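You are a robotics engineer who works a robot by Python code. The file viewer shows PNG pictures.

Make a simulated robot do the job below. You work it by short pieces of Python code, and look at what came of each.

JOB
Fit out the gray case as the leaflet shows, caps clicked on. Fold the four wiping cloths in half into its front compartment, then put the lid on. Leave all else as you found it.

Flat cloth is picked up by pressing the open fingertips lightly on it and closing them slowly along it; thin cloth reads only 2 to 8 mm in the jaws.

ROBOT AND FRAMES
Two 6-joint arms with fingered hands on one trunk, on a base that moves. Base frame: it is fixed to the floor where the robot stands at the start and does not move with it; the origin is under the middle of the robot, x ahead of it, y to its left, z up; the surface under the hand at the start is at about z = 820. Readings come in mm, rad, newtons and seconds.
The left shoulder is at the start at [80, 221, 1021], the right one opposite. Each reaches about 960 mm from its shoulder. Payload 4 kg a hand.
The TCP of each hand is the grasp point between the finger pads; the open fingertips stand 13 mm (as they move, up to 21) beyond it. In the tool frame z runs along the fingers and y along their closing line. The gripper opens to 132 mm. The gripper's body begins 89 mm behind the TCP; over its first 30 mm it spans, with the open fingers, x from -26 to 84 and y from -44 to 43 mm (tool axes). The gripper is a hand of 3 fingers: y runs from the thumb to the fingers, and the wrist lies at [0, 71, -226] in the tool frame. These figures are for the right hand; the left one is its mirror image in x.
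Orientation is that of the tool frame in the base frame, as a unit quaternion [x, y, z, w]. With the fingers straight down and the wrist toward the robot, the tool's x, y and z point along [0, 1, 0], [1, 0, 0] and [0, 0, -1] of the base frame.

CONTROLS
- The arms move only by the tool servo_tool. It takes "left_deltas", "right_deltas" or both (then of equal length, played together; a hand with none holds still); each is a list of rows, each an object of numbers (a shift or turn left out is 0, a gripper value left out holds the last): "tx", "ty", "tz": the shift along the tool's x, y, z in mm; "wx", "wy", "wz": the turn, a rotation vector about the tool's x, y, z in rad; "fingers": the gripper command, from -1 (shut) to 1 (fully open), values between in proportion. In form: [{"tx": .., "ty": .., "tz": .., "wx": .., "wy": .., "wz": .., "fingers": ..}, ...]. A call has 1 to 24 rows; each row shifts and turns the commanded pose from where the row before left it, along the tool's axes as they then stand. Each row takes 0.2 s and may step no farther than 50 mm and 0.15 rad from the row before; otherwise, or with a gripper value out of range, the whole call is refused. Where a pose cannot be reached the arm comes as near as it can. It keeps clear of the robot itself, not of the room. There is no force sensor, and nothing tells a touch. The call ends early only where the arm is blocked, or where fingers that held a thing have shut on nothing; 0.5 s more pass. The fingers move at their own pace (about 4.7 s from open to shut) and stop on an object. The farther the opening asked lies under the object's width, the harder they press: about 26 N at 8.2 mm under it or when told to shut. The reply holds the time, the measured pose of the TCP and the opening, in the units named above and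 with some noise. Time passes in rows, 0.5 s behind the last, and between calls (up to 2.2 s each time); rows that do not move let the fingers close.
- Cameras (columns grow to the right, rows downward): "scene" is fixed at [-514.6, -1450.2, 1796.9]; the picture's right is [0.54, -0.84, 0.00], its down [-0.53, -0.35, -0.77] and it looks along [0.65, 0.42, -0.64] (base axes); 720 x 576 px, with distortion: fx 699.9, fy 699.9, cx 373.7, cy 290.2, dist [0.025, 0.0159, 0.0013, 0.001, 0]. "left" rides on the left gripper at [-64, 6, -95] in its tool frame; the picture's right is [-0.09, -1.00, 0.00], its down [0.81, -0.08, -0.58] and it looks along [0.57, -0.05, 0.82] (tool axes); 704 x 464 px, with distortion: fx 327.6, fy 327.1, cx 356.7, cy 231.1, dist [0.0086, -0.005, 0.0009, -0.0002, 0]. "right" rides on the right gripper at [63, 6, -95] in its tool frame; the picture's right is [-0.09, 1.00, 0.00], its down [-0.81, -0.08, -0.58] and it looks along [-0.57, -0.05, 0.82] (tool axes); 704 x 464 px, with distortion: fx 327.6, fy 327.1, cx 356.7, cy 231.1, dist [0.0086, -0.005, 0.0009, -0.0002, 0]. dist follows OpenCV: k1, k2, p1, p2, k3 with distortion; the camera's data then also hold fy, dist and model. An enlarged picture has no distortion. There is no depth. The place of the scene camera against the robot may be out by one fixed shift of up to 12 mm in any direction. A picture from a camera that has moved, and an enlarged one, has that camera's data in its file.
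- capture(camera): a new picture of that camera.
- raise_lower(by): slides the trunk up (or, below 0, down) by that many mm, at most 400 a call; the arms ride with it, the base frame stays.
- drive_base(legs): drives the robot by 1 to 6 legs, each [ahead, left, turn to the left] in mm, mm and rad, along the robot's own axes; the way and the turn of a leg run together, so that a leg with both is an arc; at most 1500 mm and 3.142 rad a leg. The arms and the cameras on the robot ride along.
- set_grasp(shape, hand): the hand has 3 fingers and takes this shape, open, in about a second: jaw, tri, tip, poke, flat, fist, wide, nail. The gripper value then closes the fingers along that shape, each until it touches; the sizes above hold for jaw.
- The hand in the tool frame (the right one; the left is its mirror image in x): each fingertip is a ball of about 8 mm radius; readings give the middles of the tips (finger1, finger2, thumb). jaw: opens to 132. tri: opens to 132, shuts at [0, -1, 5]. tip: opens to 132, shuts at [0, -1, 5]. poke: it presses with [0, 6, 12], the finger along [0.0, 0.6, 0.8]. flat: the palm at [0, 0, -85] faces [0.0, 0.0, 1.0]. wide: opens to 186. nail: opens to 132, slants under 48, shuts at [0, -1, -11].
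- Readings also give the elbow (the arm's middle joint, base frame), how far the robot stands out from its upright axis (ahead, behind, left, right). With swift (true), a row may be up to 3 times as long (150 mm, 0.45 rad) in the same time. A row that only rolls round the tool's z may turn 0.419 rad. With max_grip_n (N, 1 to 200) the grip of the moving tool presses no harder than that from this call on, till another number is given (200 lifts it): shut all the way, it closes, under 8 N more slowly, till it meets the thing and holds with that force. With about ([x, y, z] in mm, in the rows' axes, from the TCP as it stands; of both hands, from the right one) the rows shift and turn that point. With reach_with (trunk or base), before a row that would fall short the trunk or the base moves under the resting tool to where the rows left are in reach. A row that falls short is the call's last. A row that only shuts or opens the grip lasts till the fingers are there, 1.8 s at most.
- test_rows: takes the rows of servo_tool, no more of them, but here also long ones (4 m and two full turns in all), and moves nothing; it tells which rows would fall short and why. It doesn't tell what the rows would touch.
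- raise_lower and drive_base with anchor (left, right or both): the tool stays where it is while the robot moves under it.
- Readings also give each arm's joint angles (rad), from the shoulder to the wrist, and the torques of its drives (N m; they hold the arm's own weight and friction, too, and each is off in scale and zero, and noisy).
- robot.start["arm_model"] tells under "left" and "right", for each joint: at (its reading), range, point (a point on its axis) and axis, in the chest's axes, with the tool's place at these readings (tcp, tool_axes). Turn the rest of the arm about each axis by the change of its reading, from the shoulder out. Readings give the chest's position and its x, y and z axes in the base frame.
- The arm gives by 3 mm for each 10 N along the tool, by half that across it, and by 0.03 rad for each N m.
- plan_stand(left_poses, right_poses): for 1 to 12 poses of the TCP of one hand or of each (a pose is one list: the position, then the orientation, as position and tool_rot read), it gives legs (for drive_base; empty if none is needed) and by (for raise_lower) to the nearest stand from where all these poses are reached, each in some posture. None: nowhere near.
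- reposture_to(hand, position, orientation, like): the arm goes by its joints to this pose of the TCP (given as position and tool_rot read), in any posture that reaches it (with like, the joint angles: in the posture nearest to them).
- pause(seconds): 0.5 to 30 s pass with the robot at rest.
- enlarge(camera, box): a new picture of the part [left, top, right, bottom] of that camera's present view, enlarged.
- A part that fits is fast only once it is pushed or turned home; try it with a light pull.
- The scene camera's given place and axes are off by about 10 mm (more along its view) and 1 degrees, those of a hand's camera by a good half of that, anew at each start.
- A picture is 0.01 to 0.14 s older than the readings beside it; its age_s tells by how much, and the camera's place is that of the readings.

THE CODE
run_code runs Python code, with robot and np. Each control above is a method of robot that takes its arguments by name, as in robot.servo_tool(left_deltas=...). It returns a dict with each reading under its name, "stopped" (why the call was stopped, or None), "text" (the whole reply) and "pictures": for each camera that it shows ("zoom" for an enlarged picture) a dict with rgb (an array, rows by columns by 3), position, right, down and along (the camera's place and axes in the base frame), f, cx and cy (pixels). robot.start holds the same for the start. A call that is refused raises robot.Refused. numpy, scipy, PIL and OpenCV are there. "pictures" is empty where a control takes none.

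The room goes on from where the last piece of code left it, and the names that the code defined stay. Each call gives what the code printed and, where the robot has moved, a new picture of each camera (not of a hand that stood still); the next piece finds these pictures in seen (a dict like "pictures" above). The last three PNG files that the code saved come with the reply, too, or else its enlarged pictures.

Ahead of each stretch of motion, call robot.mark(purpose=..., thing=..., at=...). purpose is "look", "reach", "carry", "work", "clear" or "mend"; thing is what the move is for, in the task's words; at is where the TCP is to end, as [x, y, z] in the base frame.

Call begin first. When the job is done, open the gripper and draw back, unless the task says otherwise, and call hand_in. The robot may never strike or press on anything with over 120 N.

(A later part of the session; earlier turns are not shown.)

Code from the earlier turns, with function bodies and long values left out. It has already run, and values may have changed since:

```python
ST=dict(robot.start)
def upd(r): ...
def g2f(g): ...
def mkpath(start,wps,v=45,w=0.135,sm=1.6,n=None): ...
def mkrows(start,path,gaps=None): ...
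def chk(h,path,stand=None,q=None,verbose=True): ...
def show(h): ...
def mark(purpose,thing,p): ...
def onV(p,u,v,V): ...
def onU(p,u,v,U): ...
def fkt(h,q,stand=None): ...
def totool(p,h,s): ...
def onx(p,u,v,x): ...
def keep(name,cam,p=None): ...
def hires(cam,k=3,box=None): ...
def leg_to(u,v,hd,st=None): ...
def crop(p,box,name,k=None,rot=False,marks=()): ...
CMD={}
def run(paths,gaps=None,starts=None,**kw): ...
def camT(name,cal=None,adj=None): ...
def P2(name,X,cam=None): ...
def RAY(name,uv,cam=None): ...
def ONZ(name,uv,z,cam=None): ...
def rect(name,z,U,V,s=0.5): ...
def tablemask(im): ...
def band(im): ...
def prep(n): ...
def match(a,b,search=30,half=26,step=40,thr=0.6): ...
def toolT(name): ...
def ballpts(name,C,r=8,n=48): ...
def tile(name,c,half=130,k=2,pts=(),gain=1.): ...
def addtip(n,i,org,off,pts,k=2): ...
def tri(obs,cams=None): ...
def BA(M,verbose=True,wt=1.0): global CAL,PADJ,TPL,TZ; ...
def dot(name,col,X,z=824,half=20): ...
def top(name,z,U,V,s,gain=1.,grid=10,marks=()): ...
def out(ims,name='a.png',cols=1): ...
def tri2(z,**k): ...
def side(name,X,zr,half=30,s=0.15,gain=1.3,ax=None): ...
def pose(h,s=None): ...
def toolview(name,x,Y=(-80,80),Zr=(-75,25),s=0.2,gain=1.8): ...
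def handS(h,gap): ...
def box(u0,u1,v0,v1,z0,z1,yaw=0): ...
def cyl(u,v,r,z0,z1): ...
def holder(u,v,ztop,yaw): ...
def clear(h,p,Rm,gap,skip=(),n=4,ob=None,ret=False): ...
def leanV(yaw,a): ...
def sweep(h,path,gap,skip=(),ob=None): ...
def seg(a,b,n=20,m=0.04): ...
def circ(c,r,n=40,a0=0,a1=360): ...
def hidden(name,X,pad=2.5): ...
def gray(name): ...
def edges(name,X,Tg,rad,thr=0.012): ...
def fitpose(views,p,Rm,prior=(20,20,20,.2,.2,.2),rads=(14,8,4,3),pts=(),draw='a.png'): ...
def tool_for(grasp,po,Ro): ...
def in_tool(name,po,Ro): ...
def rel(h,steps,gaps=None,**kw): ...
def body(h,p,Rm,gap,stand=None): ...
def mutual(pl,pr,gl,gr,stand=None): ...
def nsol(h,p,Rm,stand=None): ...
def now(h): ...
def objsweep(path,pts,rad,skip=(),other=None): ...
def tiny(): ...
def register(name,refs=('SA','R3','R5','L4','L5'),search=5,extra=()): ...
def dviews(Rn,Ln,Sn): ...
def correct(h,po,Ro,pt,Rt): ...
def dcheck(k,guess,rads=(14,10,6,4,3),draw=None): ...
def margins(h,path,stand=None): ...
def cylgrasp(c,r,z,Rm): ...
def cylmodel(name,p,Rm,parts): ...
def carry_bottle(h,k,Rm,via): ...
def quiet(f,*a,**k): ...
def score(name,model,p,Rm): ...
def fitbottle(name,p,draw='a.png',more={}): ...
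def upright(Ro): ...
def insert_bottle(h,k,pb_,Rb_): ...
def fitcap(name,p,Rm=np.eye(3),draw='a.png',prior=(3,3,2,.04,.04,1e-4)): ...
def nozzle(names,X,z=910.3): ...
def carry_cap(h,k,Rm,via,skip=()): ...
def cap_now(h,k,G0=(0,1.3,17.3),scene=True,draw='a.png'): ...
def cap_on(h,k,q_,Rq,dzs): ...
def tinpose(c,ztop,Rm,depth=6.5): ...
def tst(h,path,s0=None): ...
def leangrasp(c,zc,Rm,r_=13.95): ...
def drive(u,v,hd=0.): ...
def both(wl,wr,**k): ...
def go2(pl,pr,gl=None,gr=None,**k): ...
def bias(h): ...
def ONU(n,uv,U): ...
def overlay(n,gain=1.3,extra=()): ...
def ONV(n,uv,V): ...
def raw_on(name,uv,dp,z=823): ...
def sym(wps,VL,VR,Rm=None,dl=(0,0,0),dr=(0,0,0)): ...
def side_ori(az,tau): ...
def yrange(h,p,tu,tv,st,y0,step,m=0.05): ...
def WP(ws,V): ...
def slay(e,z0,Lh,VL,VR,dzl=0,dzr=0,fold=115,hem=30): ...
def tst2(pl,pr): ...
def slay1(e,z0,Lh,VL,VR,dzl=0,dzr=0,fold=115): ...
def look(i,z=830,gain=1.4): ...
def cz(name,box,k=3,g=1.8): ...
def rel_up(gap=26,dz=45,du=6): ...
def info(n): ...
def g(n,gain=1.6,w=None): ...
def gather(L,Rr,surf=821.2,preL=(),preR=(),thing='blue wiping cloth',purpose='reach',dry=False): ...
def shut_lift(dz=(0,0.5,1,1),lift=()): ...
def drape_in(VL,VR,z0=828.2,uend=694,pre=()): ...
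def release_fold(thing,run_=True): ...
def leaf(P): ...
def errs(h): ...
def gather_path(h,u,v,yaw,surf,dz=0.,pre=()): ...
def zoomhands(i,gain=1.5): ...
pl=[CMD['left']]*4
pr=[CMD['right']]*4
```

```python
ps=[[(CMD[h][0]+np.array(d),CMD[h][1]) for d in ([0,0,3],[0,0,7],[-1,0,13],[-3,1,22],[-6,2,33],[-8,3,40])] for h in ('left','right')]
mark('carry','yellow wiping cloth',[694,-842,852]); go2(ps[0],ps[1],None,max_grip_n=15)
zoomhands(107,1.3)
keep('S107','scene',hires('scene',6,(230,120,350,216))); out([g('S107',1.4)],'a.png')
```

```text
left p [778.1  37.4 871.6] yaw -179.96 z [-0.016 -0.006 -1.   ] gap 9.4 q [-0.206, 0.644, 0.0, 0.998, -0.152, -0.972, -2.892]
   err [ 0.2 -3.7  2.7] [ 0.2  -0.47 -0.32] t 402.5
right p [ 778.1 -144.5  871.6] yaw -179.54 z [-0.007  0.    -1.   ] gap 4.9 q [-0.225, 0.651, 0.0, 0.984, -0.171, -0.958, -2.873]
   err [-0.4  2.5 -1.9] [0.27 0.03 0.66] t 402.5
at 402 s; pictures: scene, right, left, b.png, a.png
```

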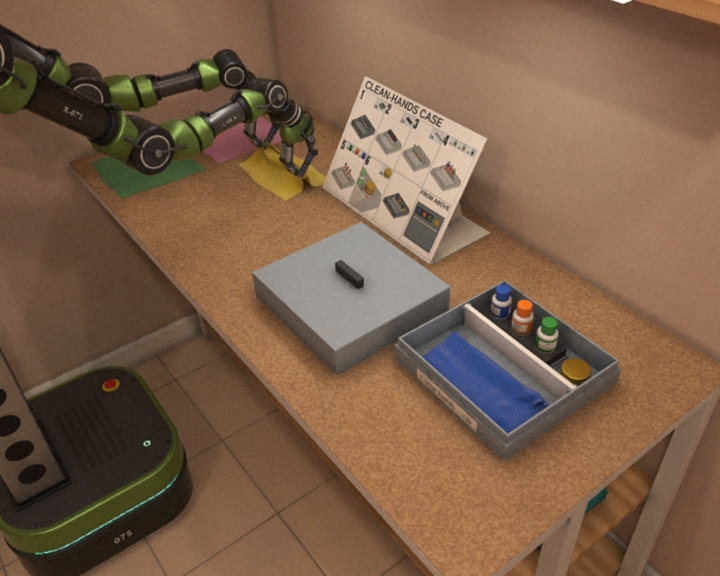

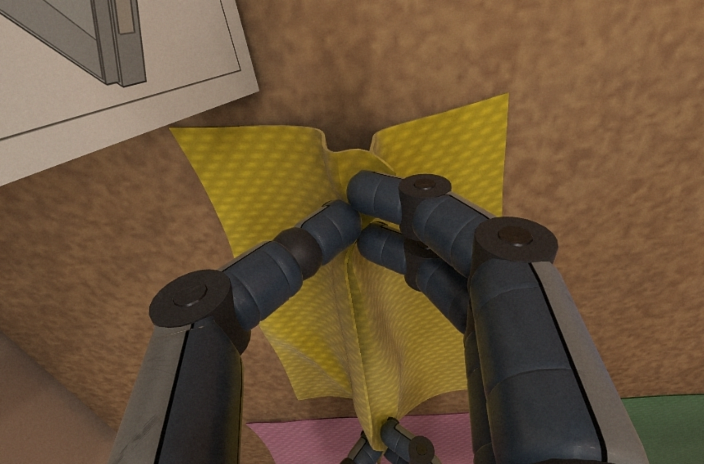

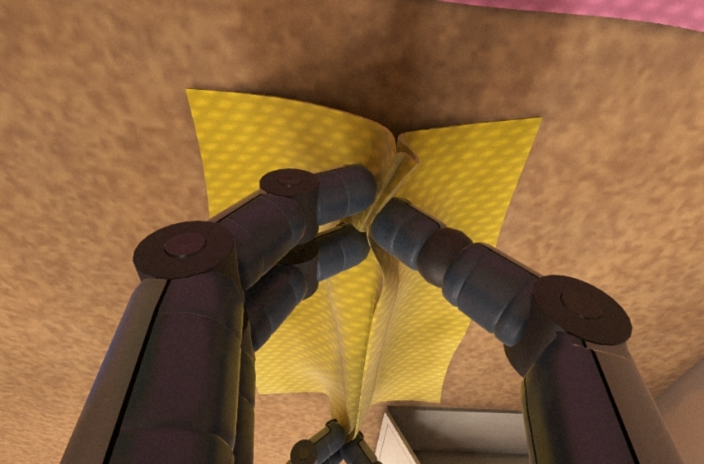

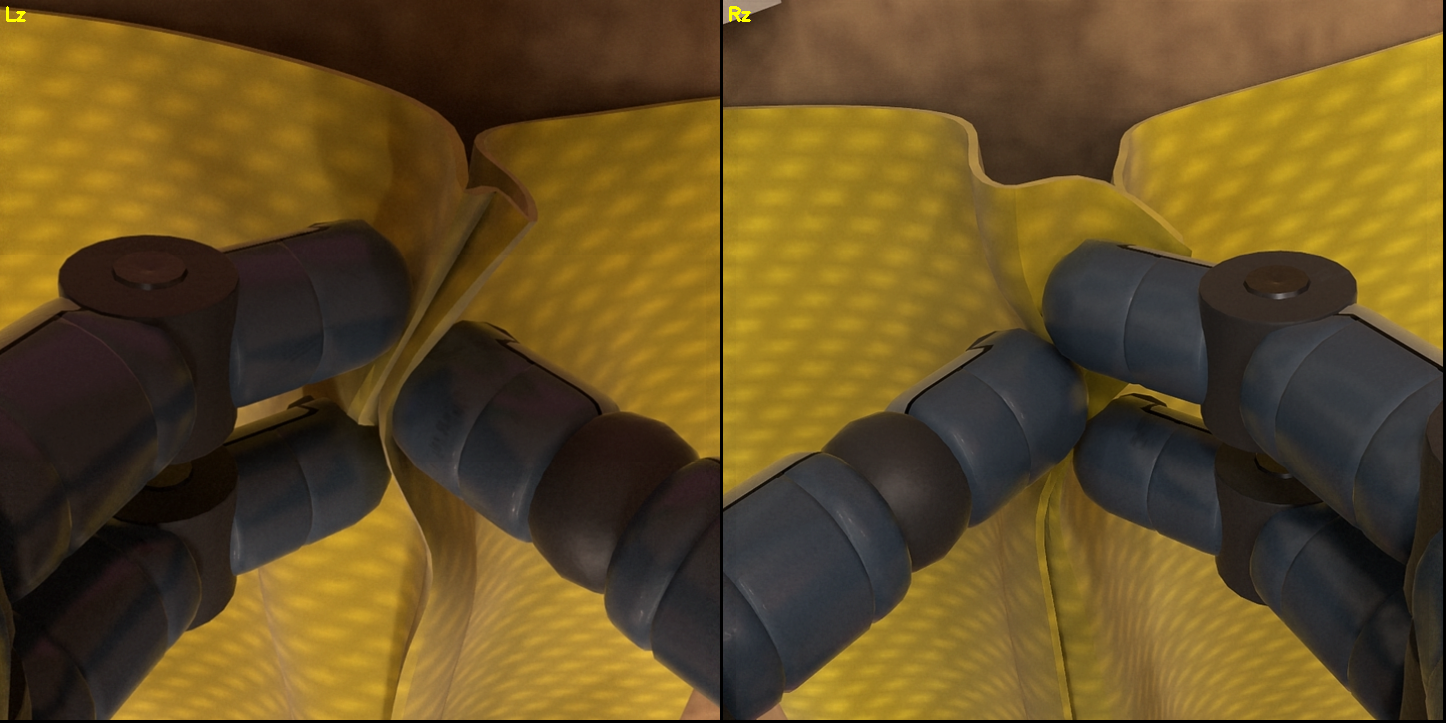

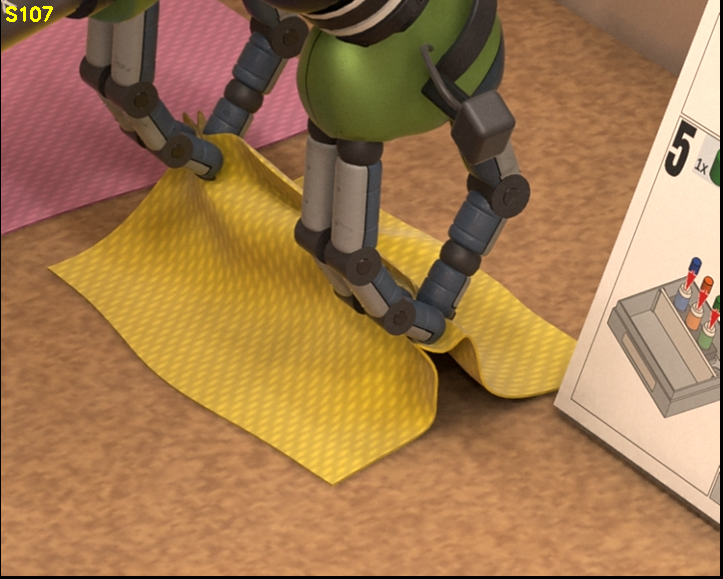

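```python
out([top(n,822,(675,895),(-200,80),0.4,1.2,10) for n in ('L107','R107')],'c.png',2)
keep('Lq','left',hires('left',5,(280,330,420,464))); keep('Rq','right',hires('right',5,(310,330,450,464)))
out([g('Lq',1.4),g('Rq',1.6)],'b.png',2)
```

```text
at 402 s; pictures: c.png, b.png
```

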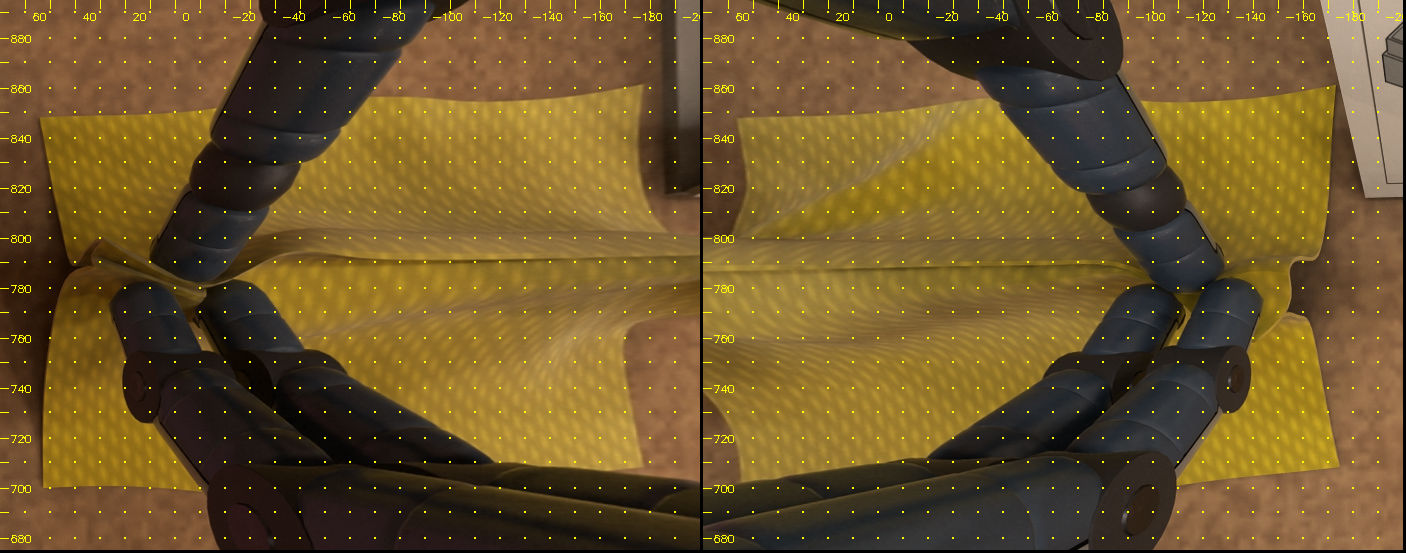

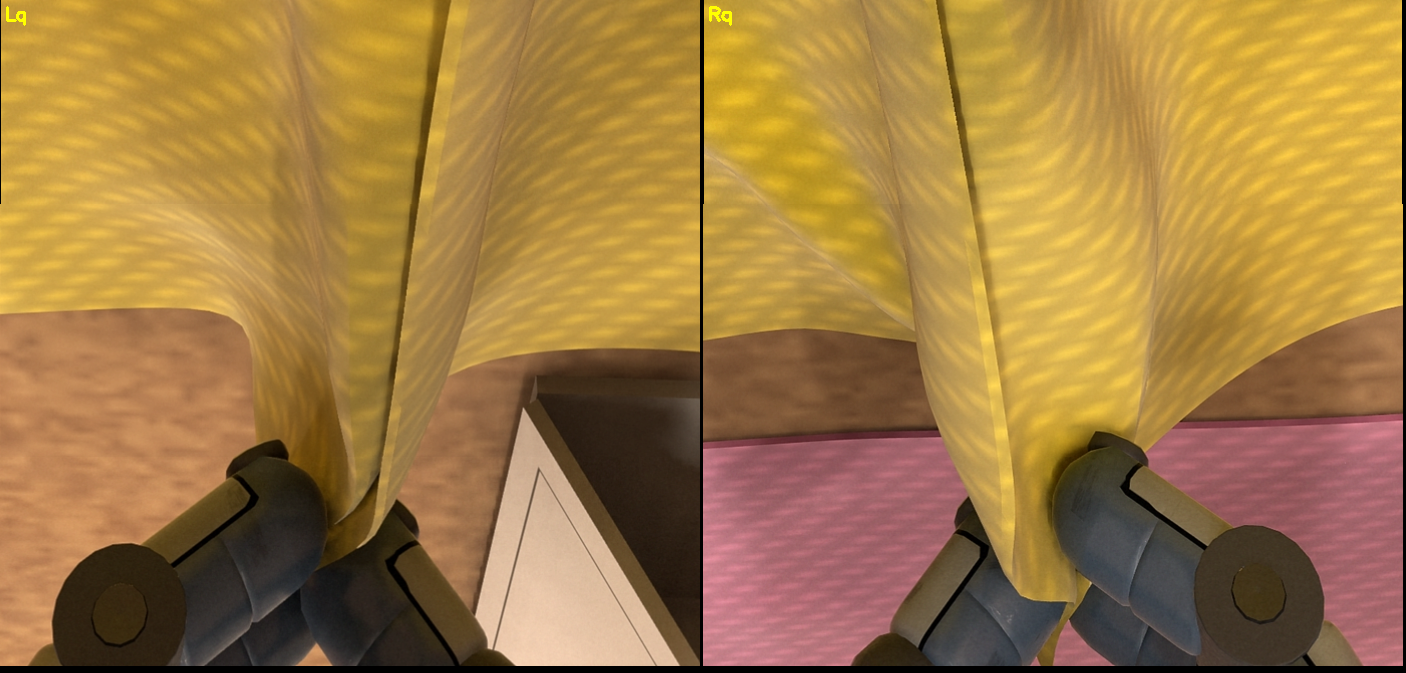

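```python
VL,VR=CMD['left'][0][1]+3,CMD['right'][0][1]+4
wl=WP([(772,915,16,0),(745,975,22,0),(660,1010,26,0),(580,1015,24,0)],VL)
wr=WP([(772,919,16,0),(745,979,22,0),(660,1013,26,0),(580,1018,24,0)],VR)
pl,pr=both(wl,wr,sm=2.4); ok=tst2(pl,pr); sweep('right',pr,8)
if ok:
    go2(pl,pr,None,max_grip_n=15)
    keep('L108','left',hires('left',2)); keep('R108','right',hires('right',2)); keep('S108','scene',hires('scene',6,(140,90,260,186)))
    out([g('L108',1.3),g('R108',1.4)],'b.png',1); out([g('S108',1.5)],'a.png')
```

```text
reach ok 0.06 0.09 16
right clearance [(42.6, 'table', 'th0.0', 0), (43.7, 'leaflet', 'th2.0', 0), (231.1, 'lid', 'cam', 0), (362.9, 'handle', 'cam', 0), (465.0, 'wall', 'wrist', 4), (565.6, 'sL', 'cam', 0)]
left p [ 579.4   40.2 1016.6] yaw 179.47 z [ 0.003  0.005 -1.   ] gap 9.2 q [-0.305, 0.244, 0.0, 2.08, -0.194, -1.642, -2.93]
   err [-0.6 -3.9  1.6] [ 0.28 -0.2  -0.53] t 406.3
right p [ 579.5 -142.6 1016.6] yaw -179.54 z [-0.    0.01 -1.  ] gap 4.9 q [-0.333, 0.26, 0.0, 2.058, -0.201, -1.642, -2.897]
   err [-0.5  0.3 -1.4] [0.57 0.02 0.46] t 406.3
at 408 s; pictures: scene, right, left, b.png, a.png
```

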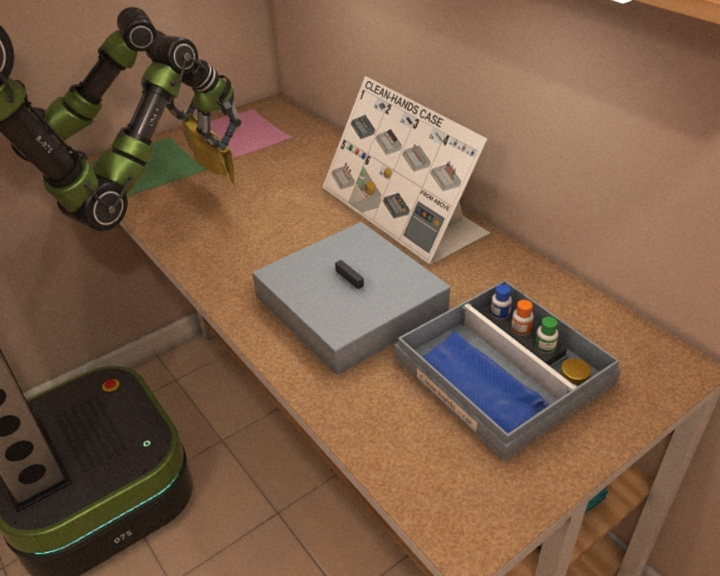

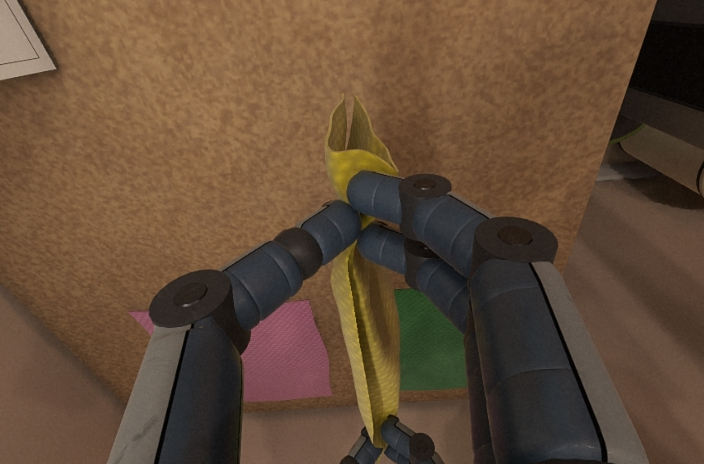

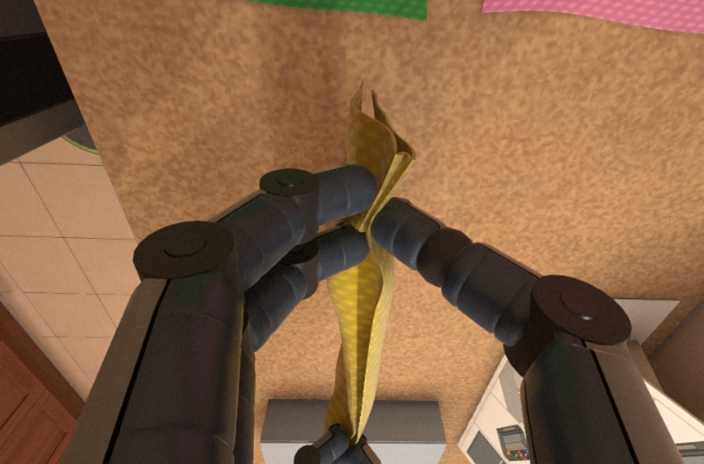

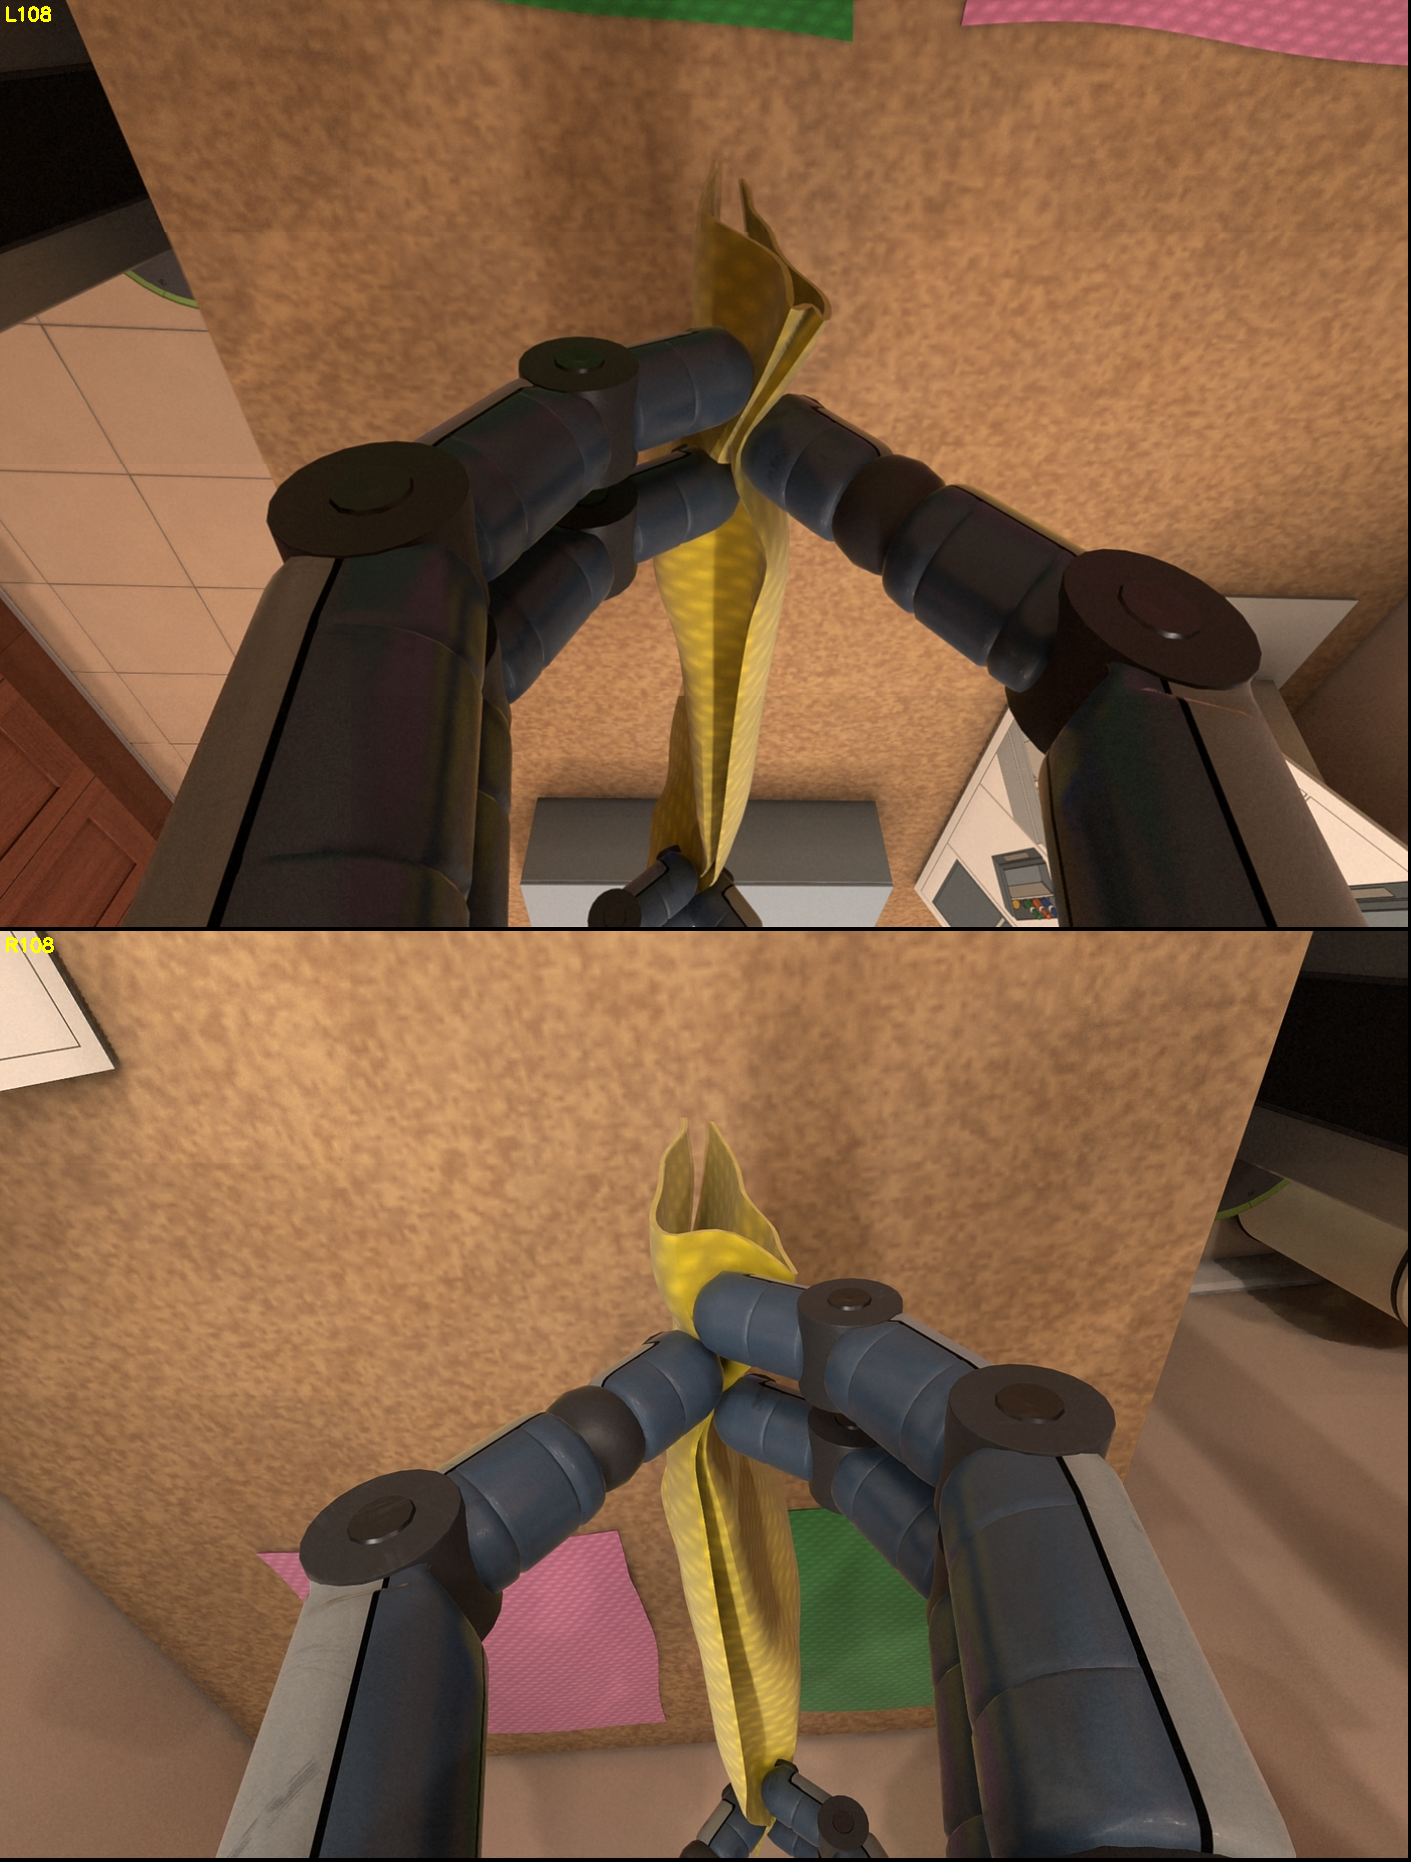

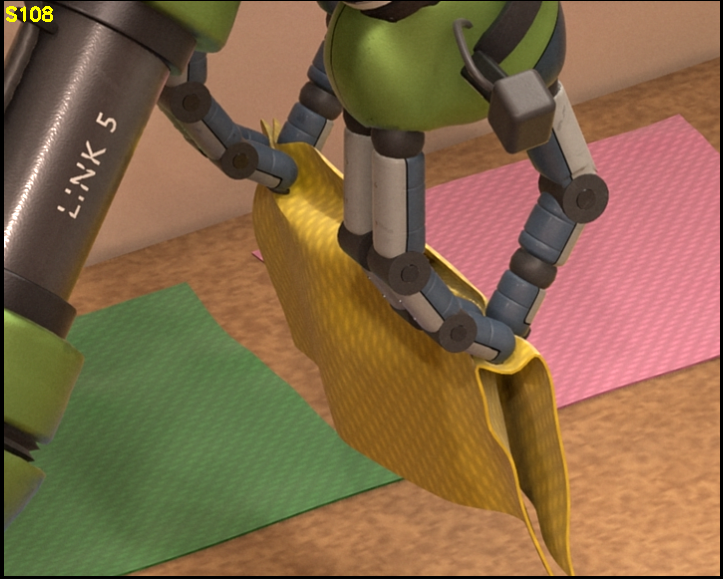

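```python
keep('S109','scene',hires('scene',6,(170,110,290,206))); keep('R109','right',hires('right',4,(260,60,436,176))); keep('L109','left',hires('left',4,(290,60,466,176)))
out([g('S109',1.5),g('R109',1.5),g('L109',1.5)],'a.png',2)
```

```text
at 408 s; pictures: a.png
```

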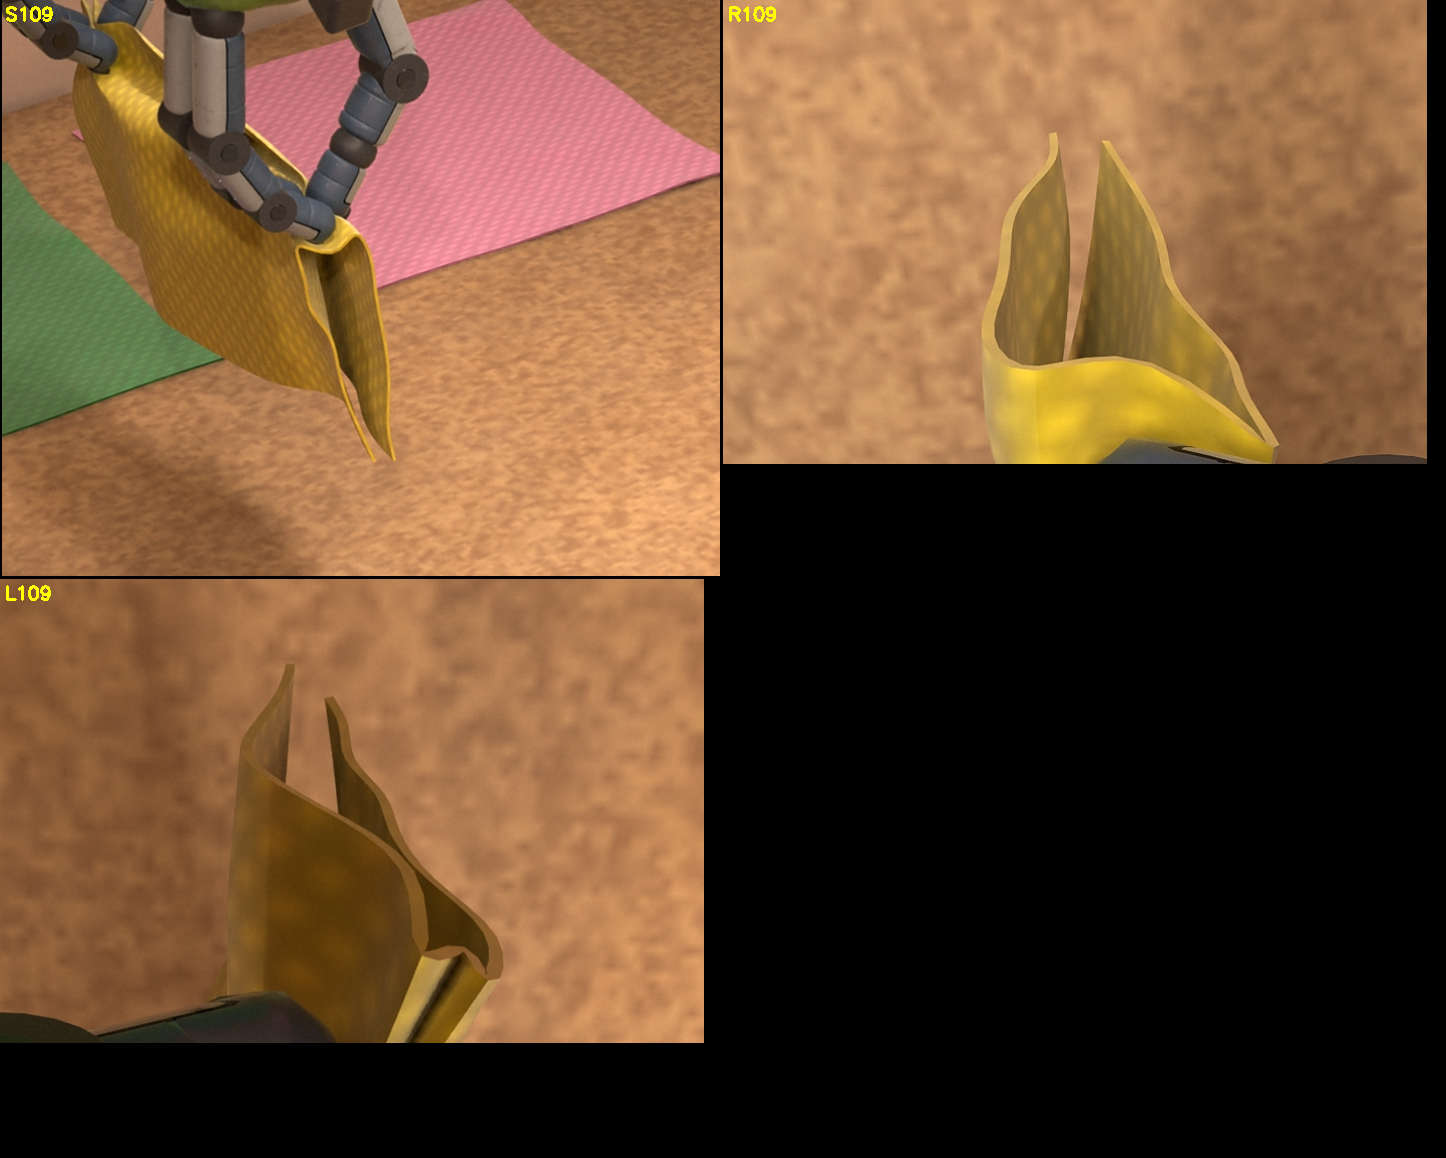

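```python
print('R far',tri([('S109',(394,459)),('R109',(1053-723,134))]))
print('R near',tri([('S109',(374,461)),('R109',(1106-723,142))]))
for z in (895,905,915): print(z,ONZ('L109',(330,698-579),z).round(1),ONZ('L109',(290,665-579),z).round(1))
print('scene L near corner on V=58',ONV('S109',(117,226),58), 'mid',ONU('S109',(165,320),572))
```

```text
R far (array([ 585.052, -164.545,  907.392]), [array([ 0.303, -0.138, -0.014]), array([-0.045,  0.021,  0.002])])
R near (array([ 577.131, -163.003,  908.768]), [array([ 0.327, -0.157, -0.031]), array([-0.049,  0.024,  0.005])])
895 [582.9  57.3 895. ] [576.4  61.5 895. ]
905 [582.1  59.4 905. ] [575.9  63.4 905. ]
915 [581.4  61.5 915. ] [575.5  65.4 915. ]
scene L near corner on V=58 [571.821  58.    921.104] mid [572.     24.403 890.174]
at 408 s; pictures: none, as the robot has not moved
```

```python
mark('carry','yellow wiping cloth',[694,-846,856])
drive(30,-940,0.0)
print(CMD['left'][0],CMD['right'][0],pose('left')[0],pose('right')[0])
def drape_in(VL,VR,z0=828.2,uend=694,dzl=-1.2,dzr=0.7,dul=0,dur=0):
    def ws(dz,du): return [(548,985+dz,20,0),(542,944+dz,20,0),(562,932+dz,14,0),(605,923+dz,14,0),(645+du,900+dz,14,4),(675+du,max(870,z0+36)+dz,12,12),(uend+du,z0+21+dz,7,20)]
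    return both(WP(ws(dzl,dul),VL),WP(ws(dzr,dur),VR))
pl,pr=drape_in(-845.5,-1031,z0=833,uend=698)
ok=tst2(pl,pr); sweep('left',pl,10); sweep('right',pr,10)
if ok:
    go2(pl,pr,None,max_grip_n=15)
    look(110,834); out([g('L110',1.4),g('R110',1.4)],'b.png',1)
```

```text
stand [  43.8   -925.613 1391.3      0.025]
[ 578.028 -810.878 1014.893] [ 582.554 -998.19  1018.2  ] [ 577.499 -814.774 1016.471] [ 582.069 -997.875 1016.804]
reach ok 0.08 0.1 23
left clearance [(8.4, 'floor', 'f10.0', 22), (14.7, 'table', 'f10.0', 22), (19.1, 'div', 'th1.2', 22), (24.1, 'wF', 'f10.0', 11), (25.5, 'wL', 'f22.0', 21), (30.8, 'sL', 'f21.2', 22)]
right clearance [(10.3, 'floor', 'f10.0', 22), (16.6, 'table', 'f10.0', 22), (19.5, 'div', 'th1.2', 22), (24.0, 'wR', 'f12.0', 22), (25.8, 'wF', 'f10.0', 11), (29.4, 'sR', 'f11.2', 22)]
left p [ 697.3 -850.6  854.7] yaw 179.42 z [ 0.345  0.002 -0.938] gap 5.4 q [-0.344, 0.204, 0.0, 1.51, -0.417, -0.728, -2.667]
   err [-0.7 -5.1  1.9] [ 0.32 -0.21 -0.46] t 418.2
right p [  697.5 -1028.8   853.4] yaw -179.71 z [ 0.34   0.014 -0.94 ] gap 5.0 q [-0.237, 0.162, 0.0, 1.562, -0.323, -0.716, -2.758]
   err [-0.5  2.2 -1.3] [0.67 0.14 0.54] t 418.2
at 418 s; pictures: scene, right, left, a.png, c.png, b.png
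```

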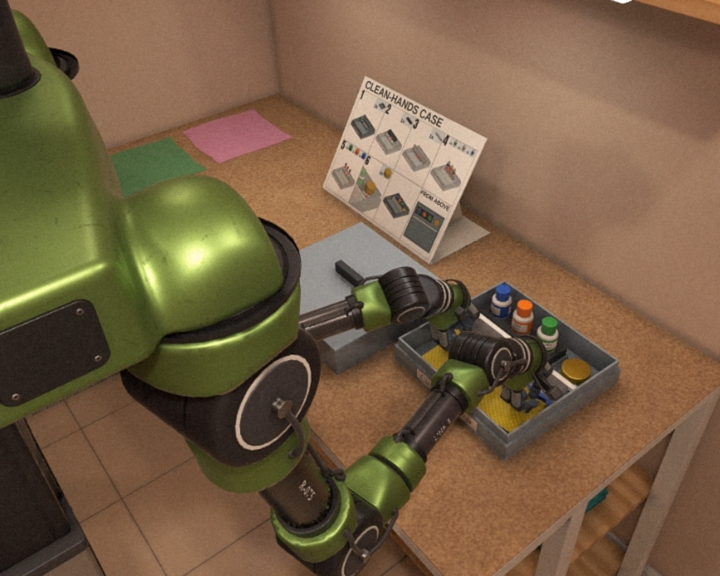

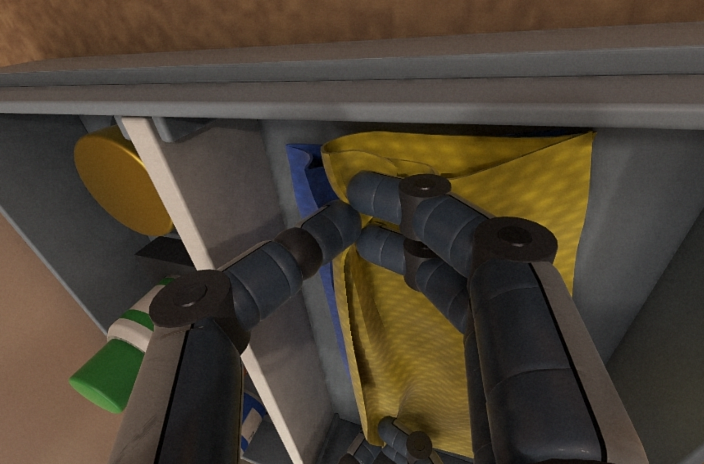

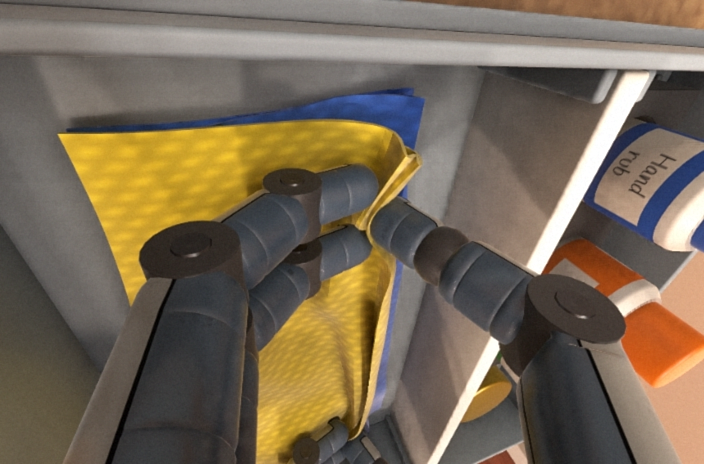

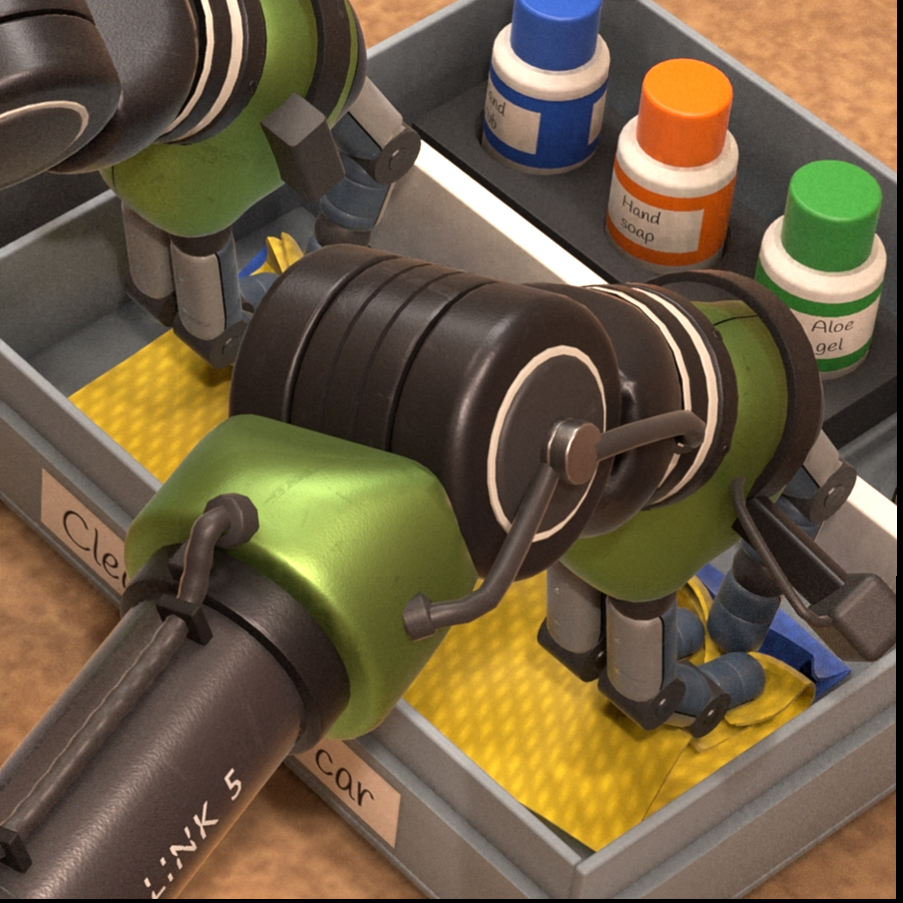

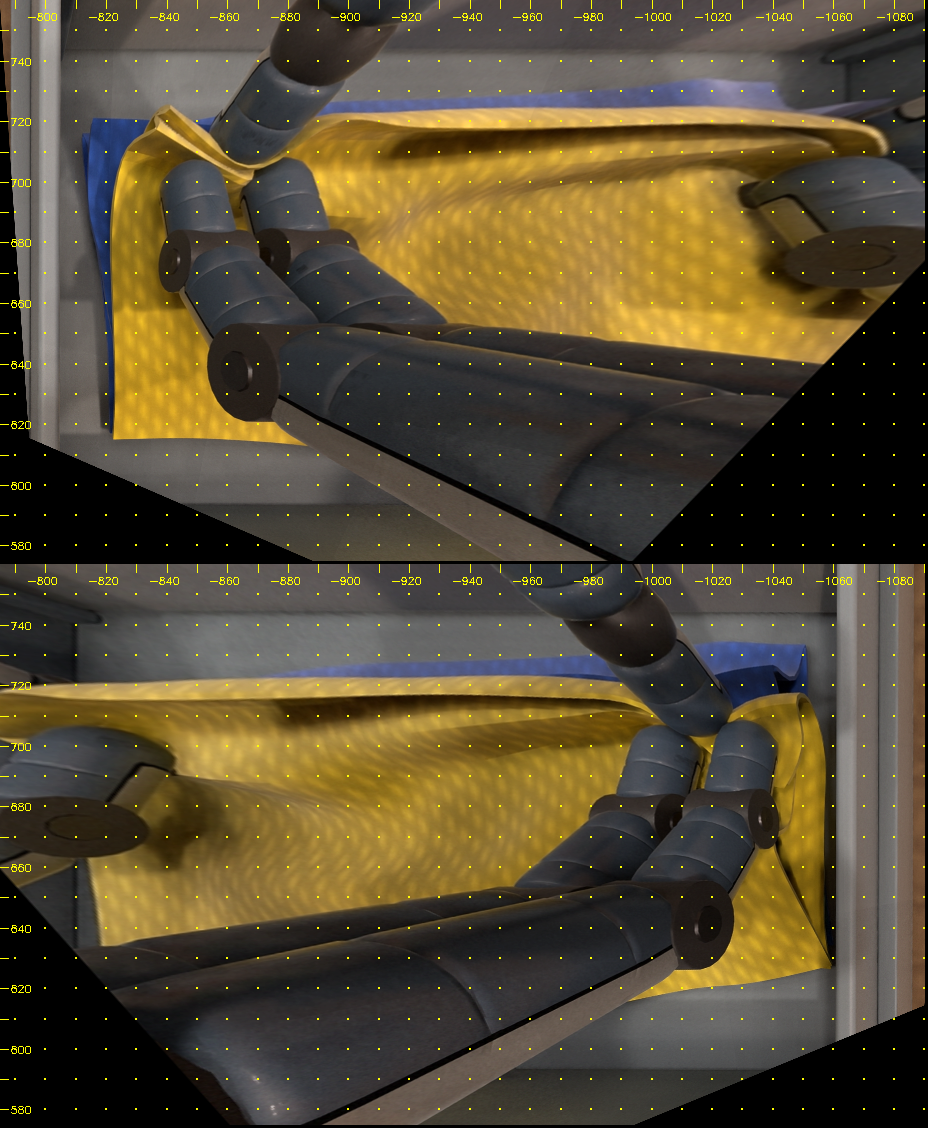

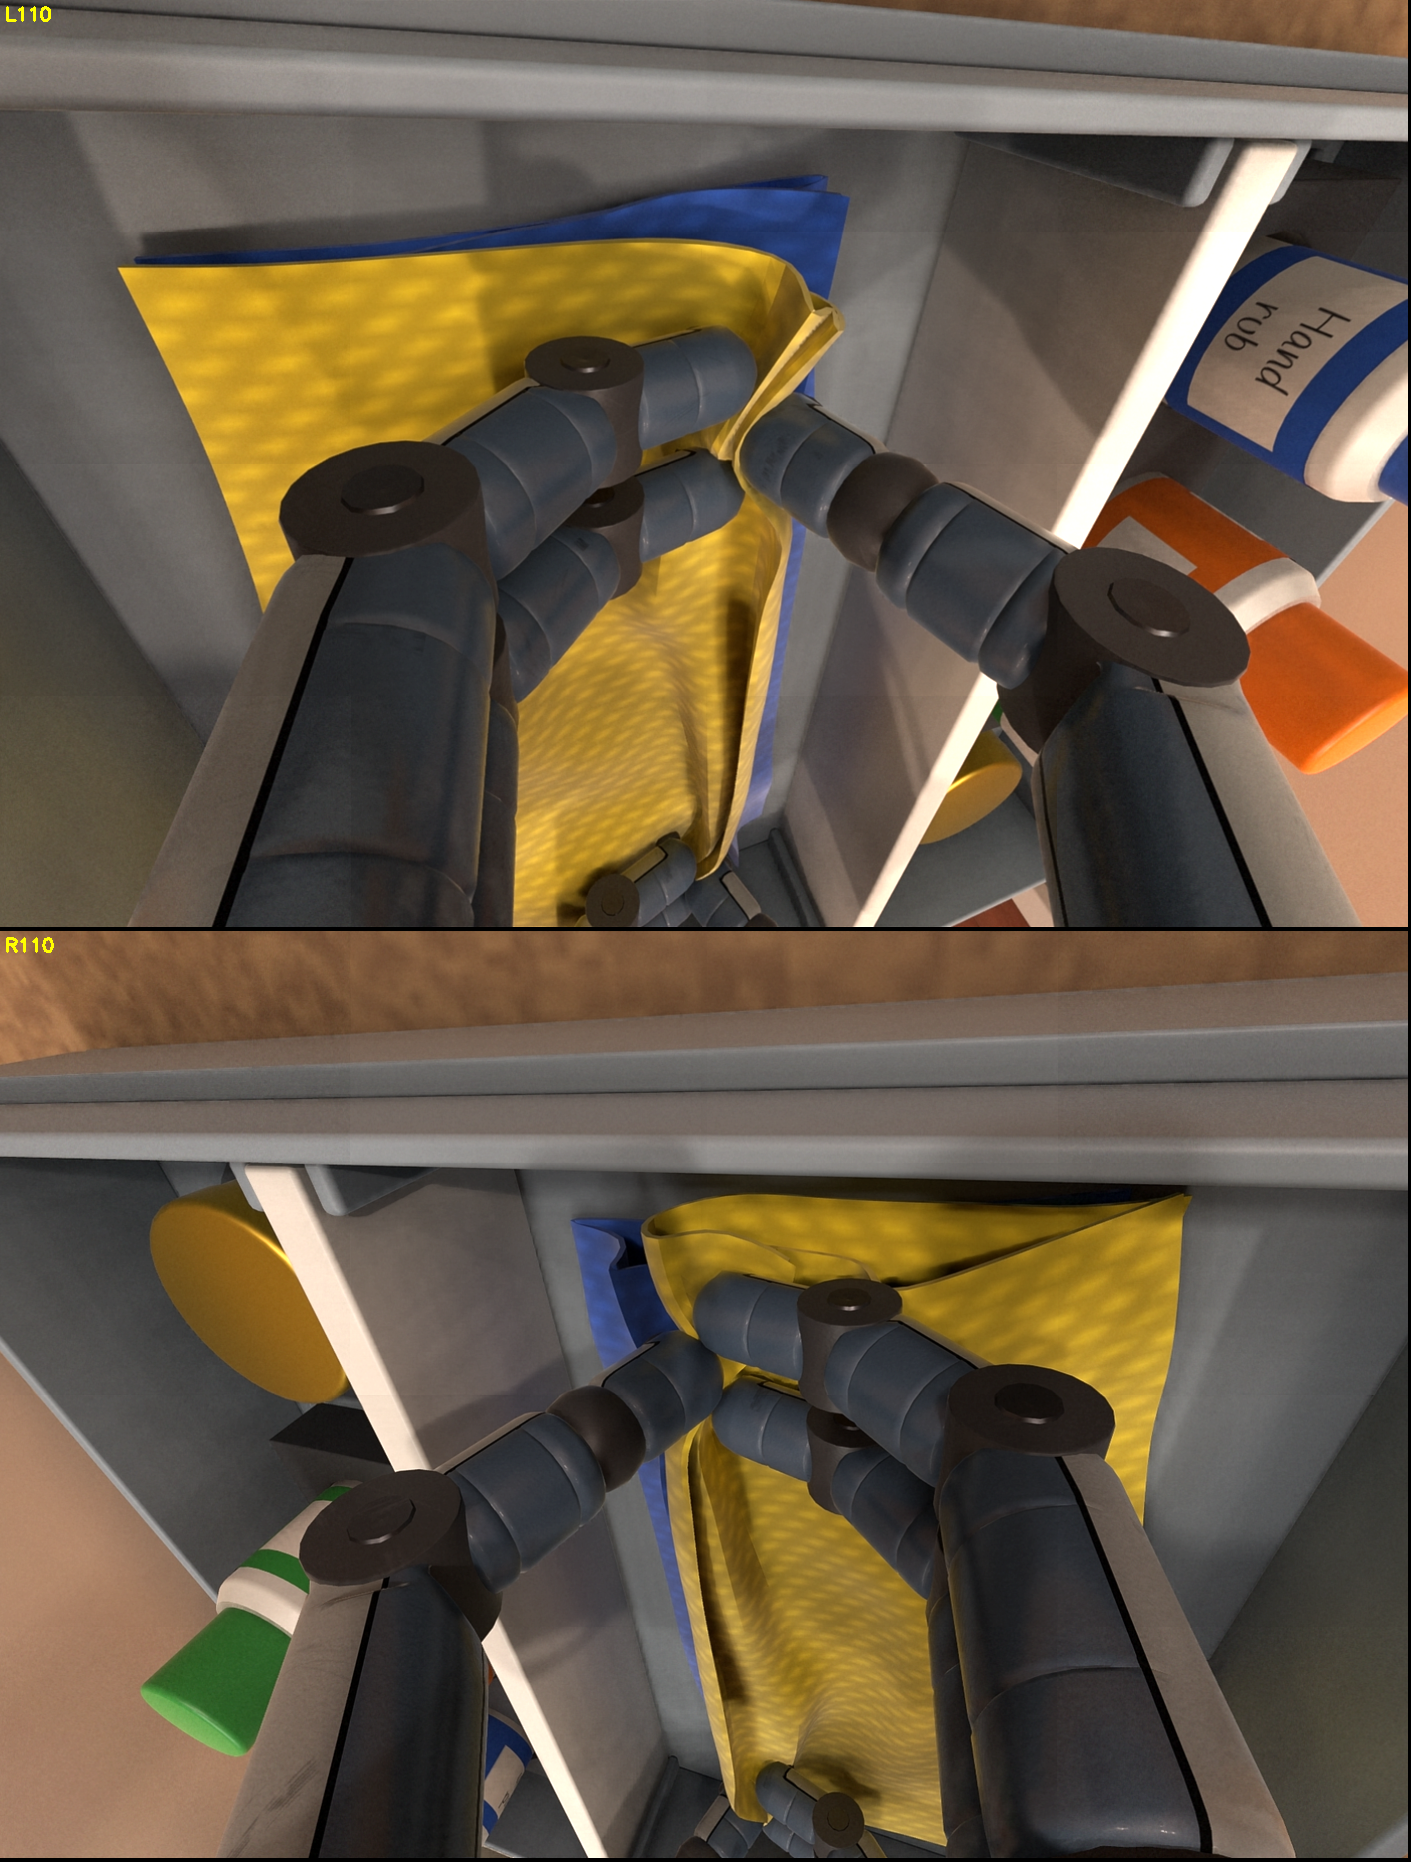

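```python
if release_fold('yellow wiping cloth'):
    look(111,834); out([g('L111',1.3),g('R111',1.3)],'b.png',1)
```

```text
reach ok 0.13 0.08 10
left clearance [(5.0, 'floor', 'f10.0', 1), (8.6, 'div', 'th1.0', 3), (11.3, 'table', 'f10.0', 1), (25.5, 'wL', 'f22.0', 0), (30.6, 'sL', 'f21.3', 1), (42.3, 'wF', 'f12.0', 1)]
right clearance [(6.9, 'floor', 'f10.0', 1), (9.1, 'div', 'th0.8', 3), (13.2, 'table', 'f10.0', 1), (24.0, 'wR', 'f12.0', 0), (29.3, 'sR', 'f11.2', 0), (42.3, 'wF', 'f12.0', 1)]
left p [ 672.5 -851.4  949.7] yaw 179.46 z [ 0.039  0.009 -0.999] gap 41.0 q [-0.323, 0.374, 0.0, 1.658, -0.209, -1.319, -2.878]
   err [-0.5 -5.9  1.9] [ 0.55 -0.21 -0.52] t 420.7
right p [  672.9 -1030.5   947.7] yaw -179.80 z [ 0.034  0.01  -0.999] gap 41.6 q [-0.215, 0.333, 0.0, 1.714, -0.152, -1.326, -2.923]
   err [-0.1  0.5 -2. ] [0.58 0.04 0.22] t 420.7
at 421 s; pictures: scene, right, left, a.png, c.png, b.png
```

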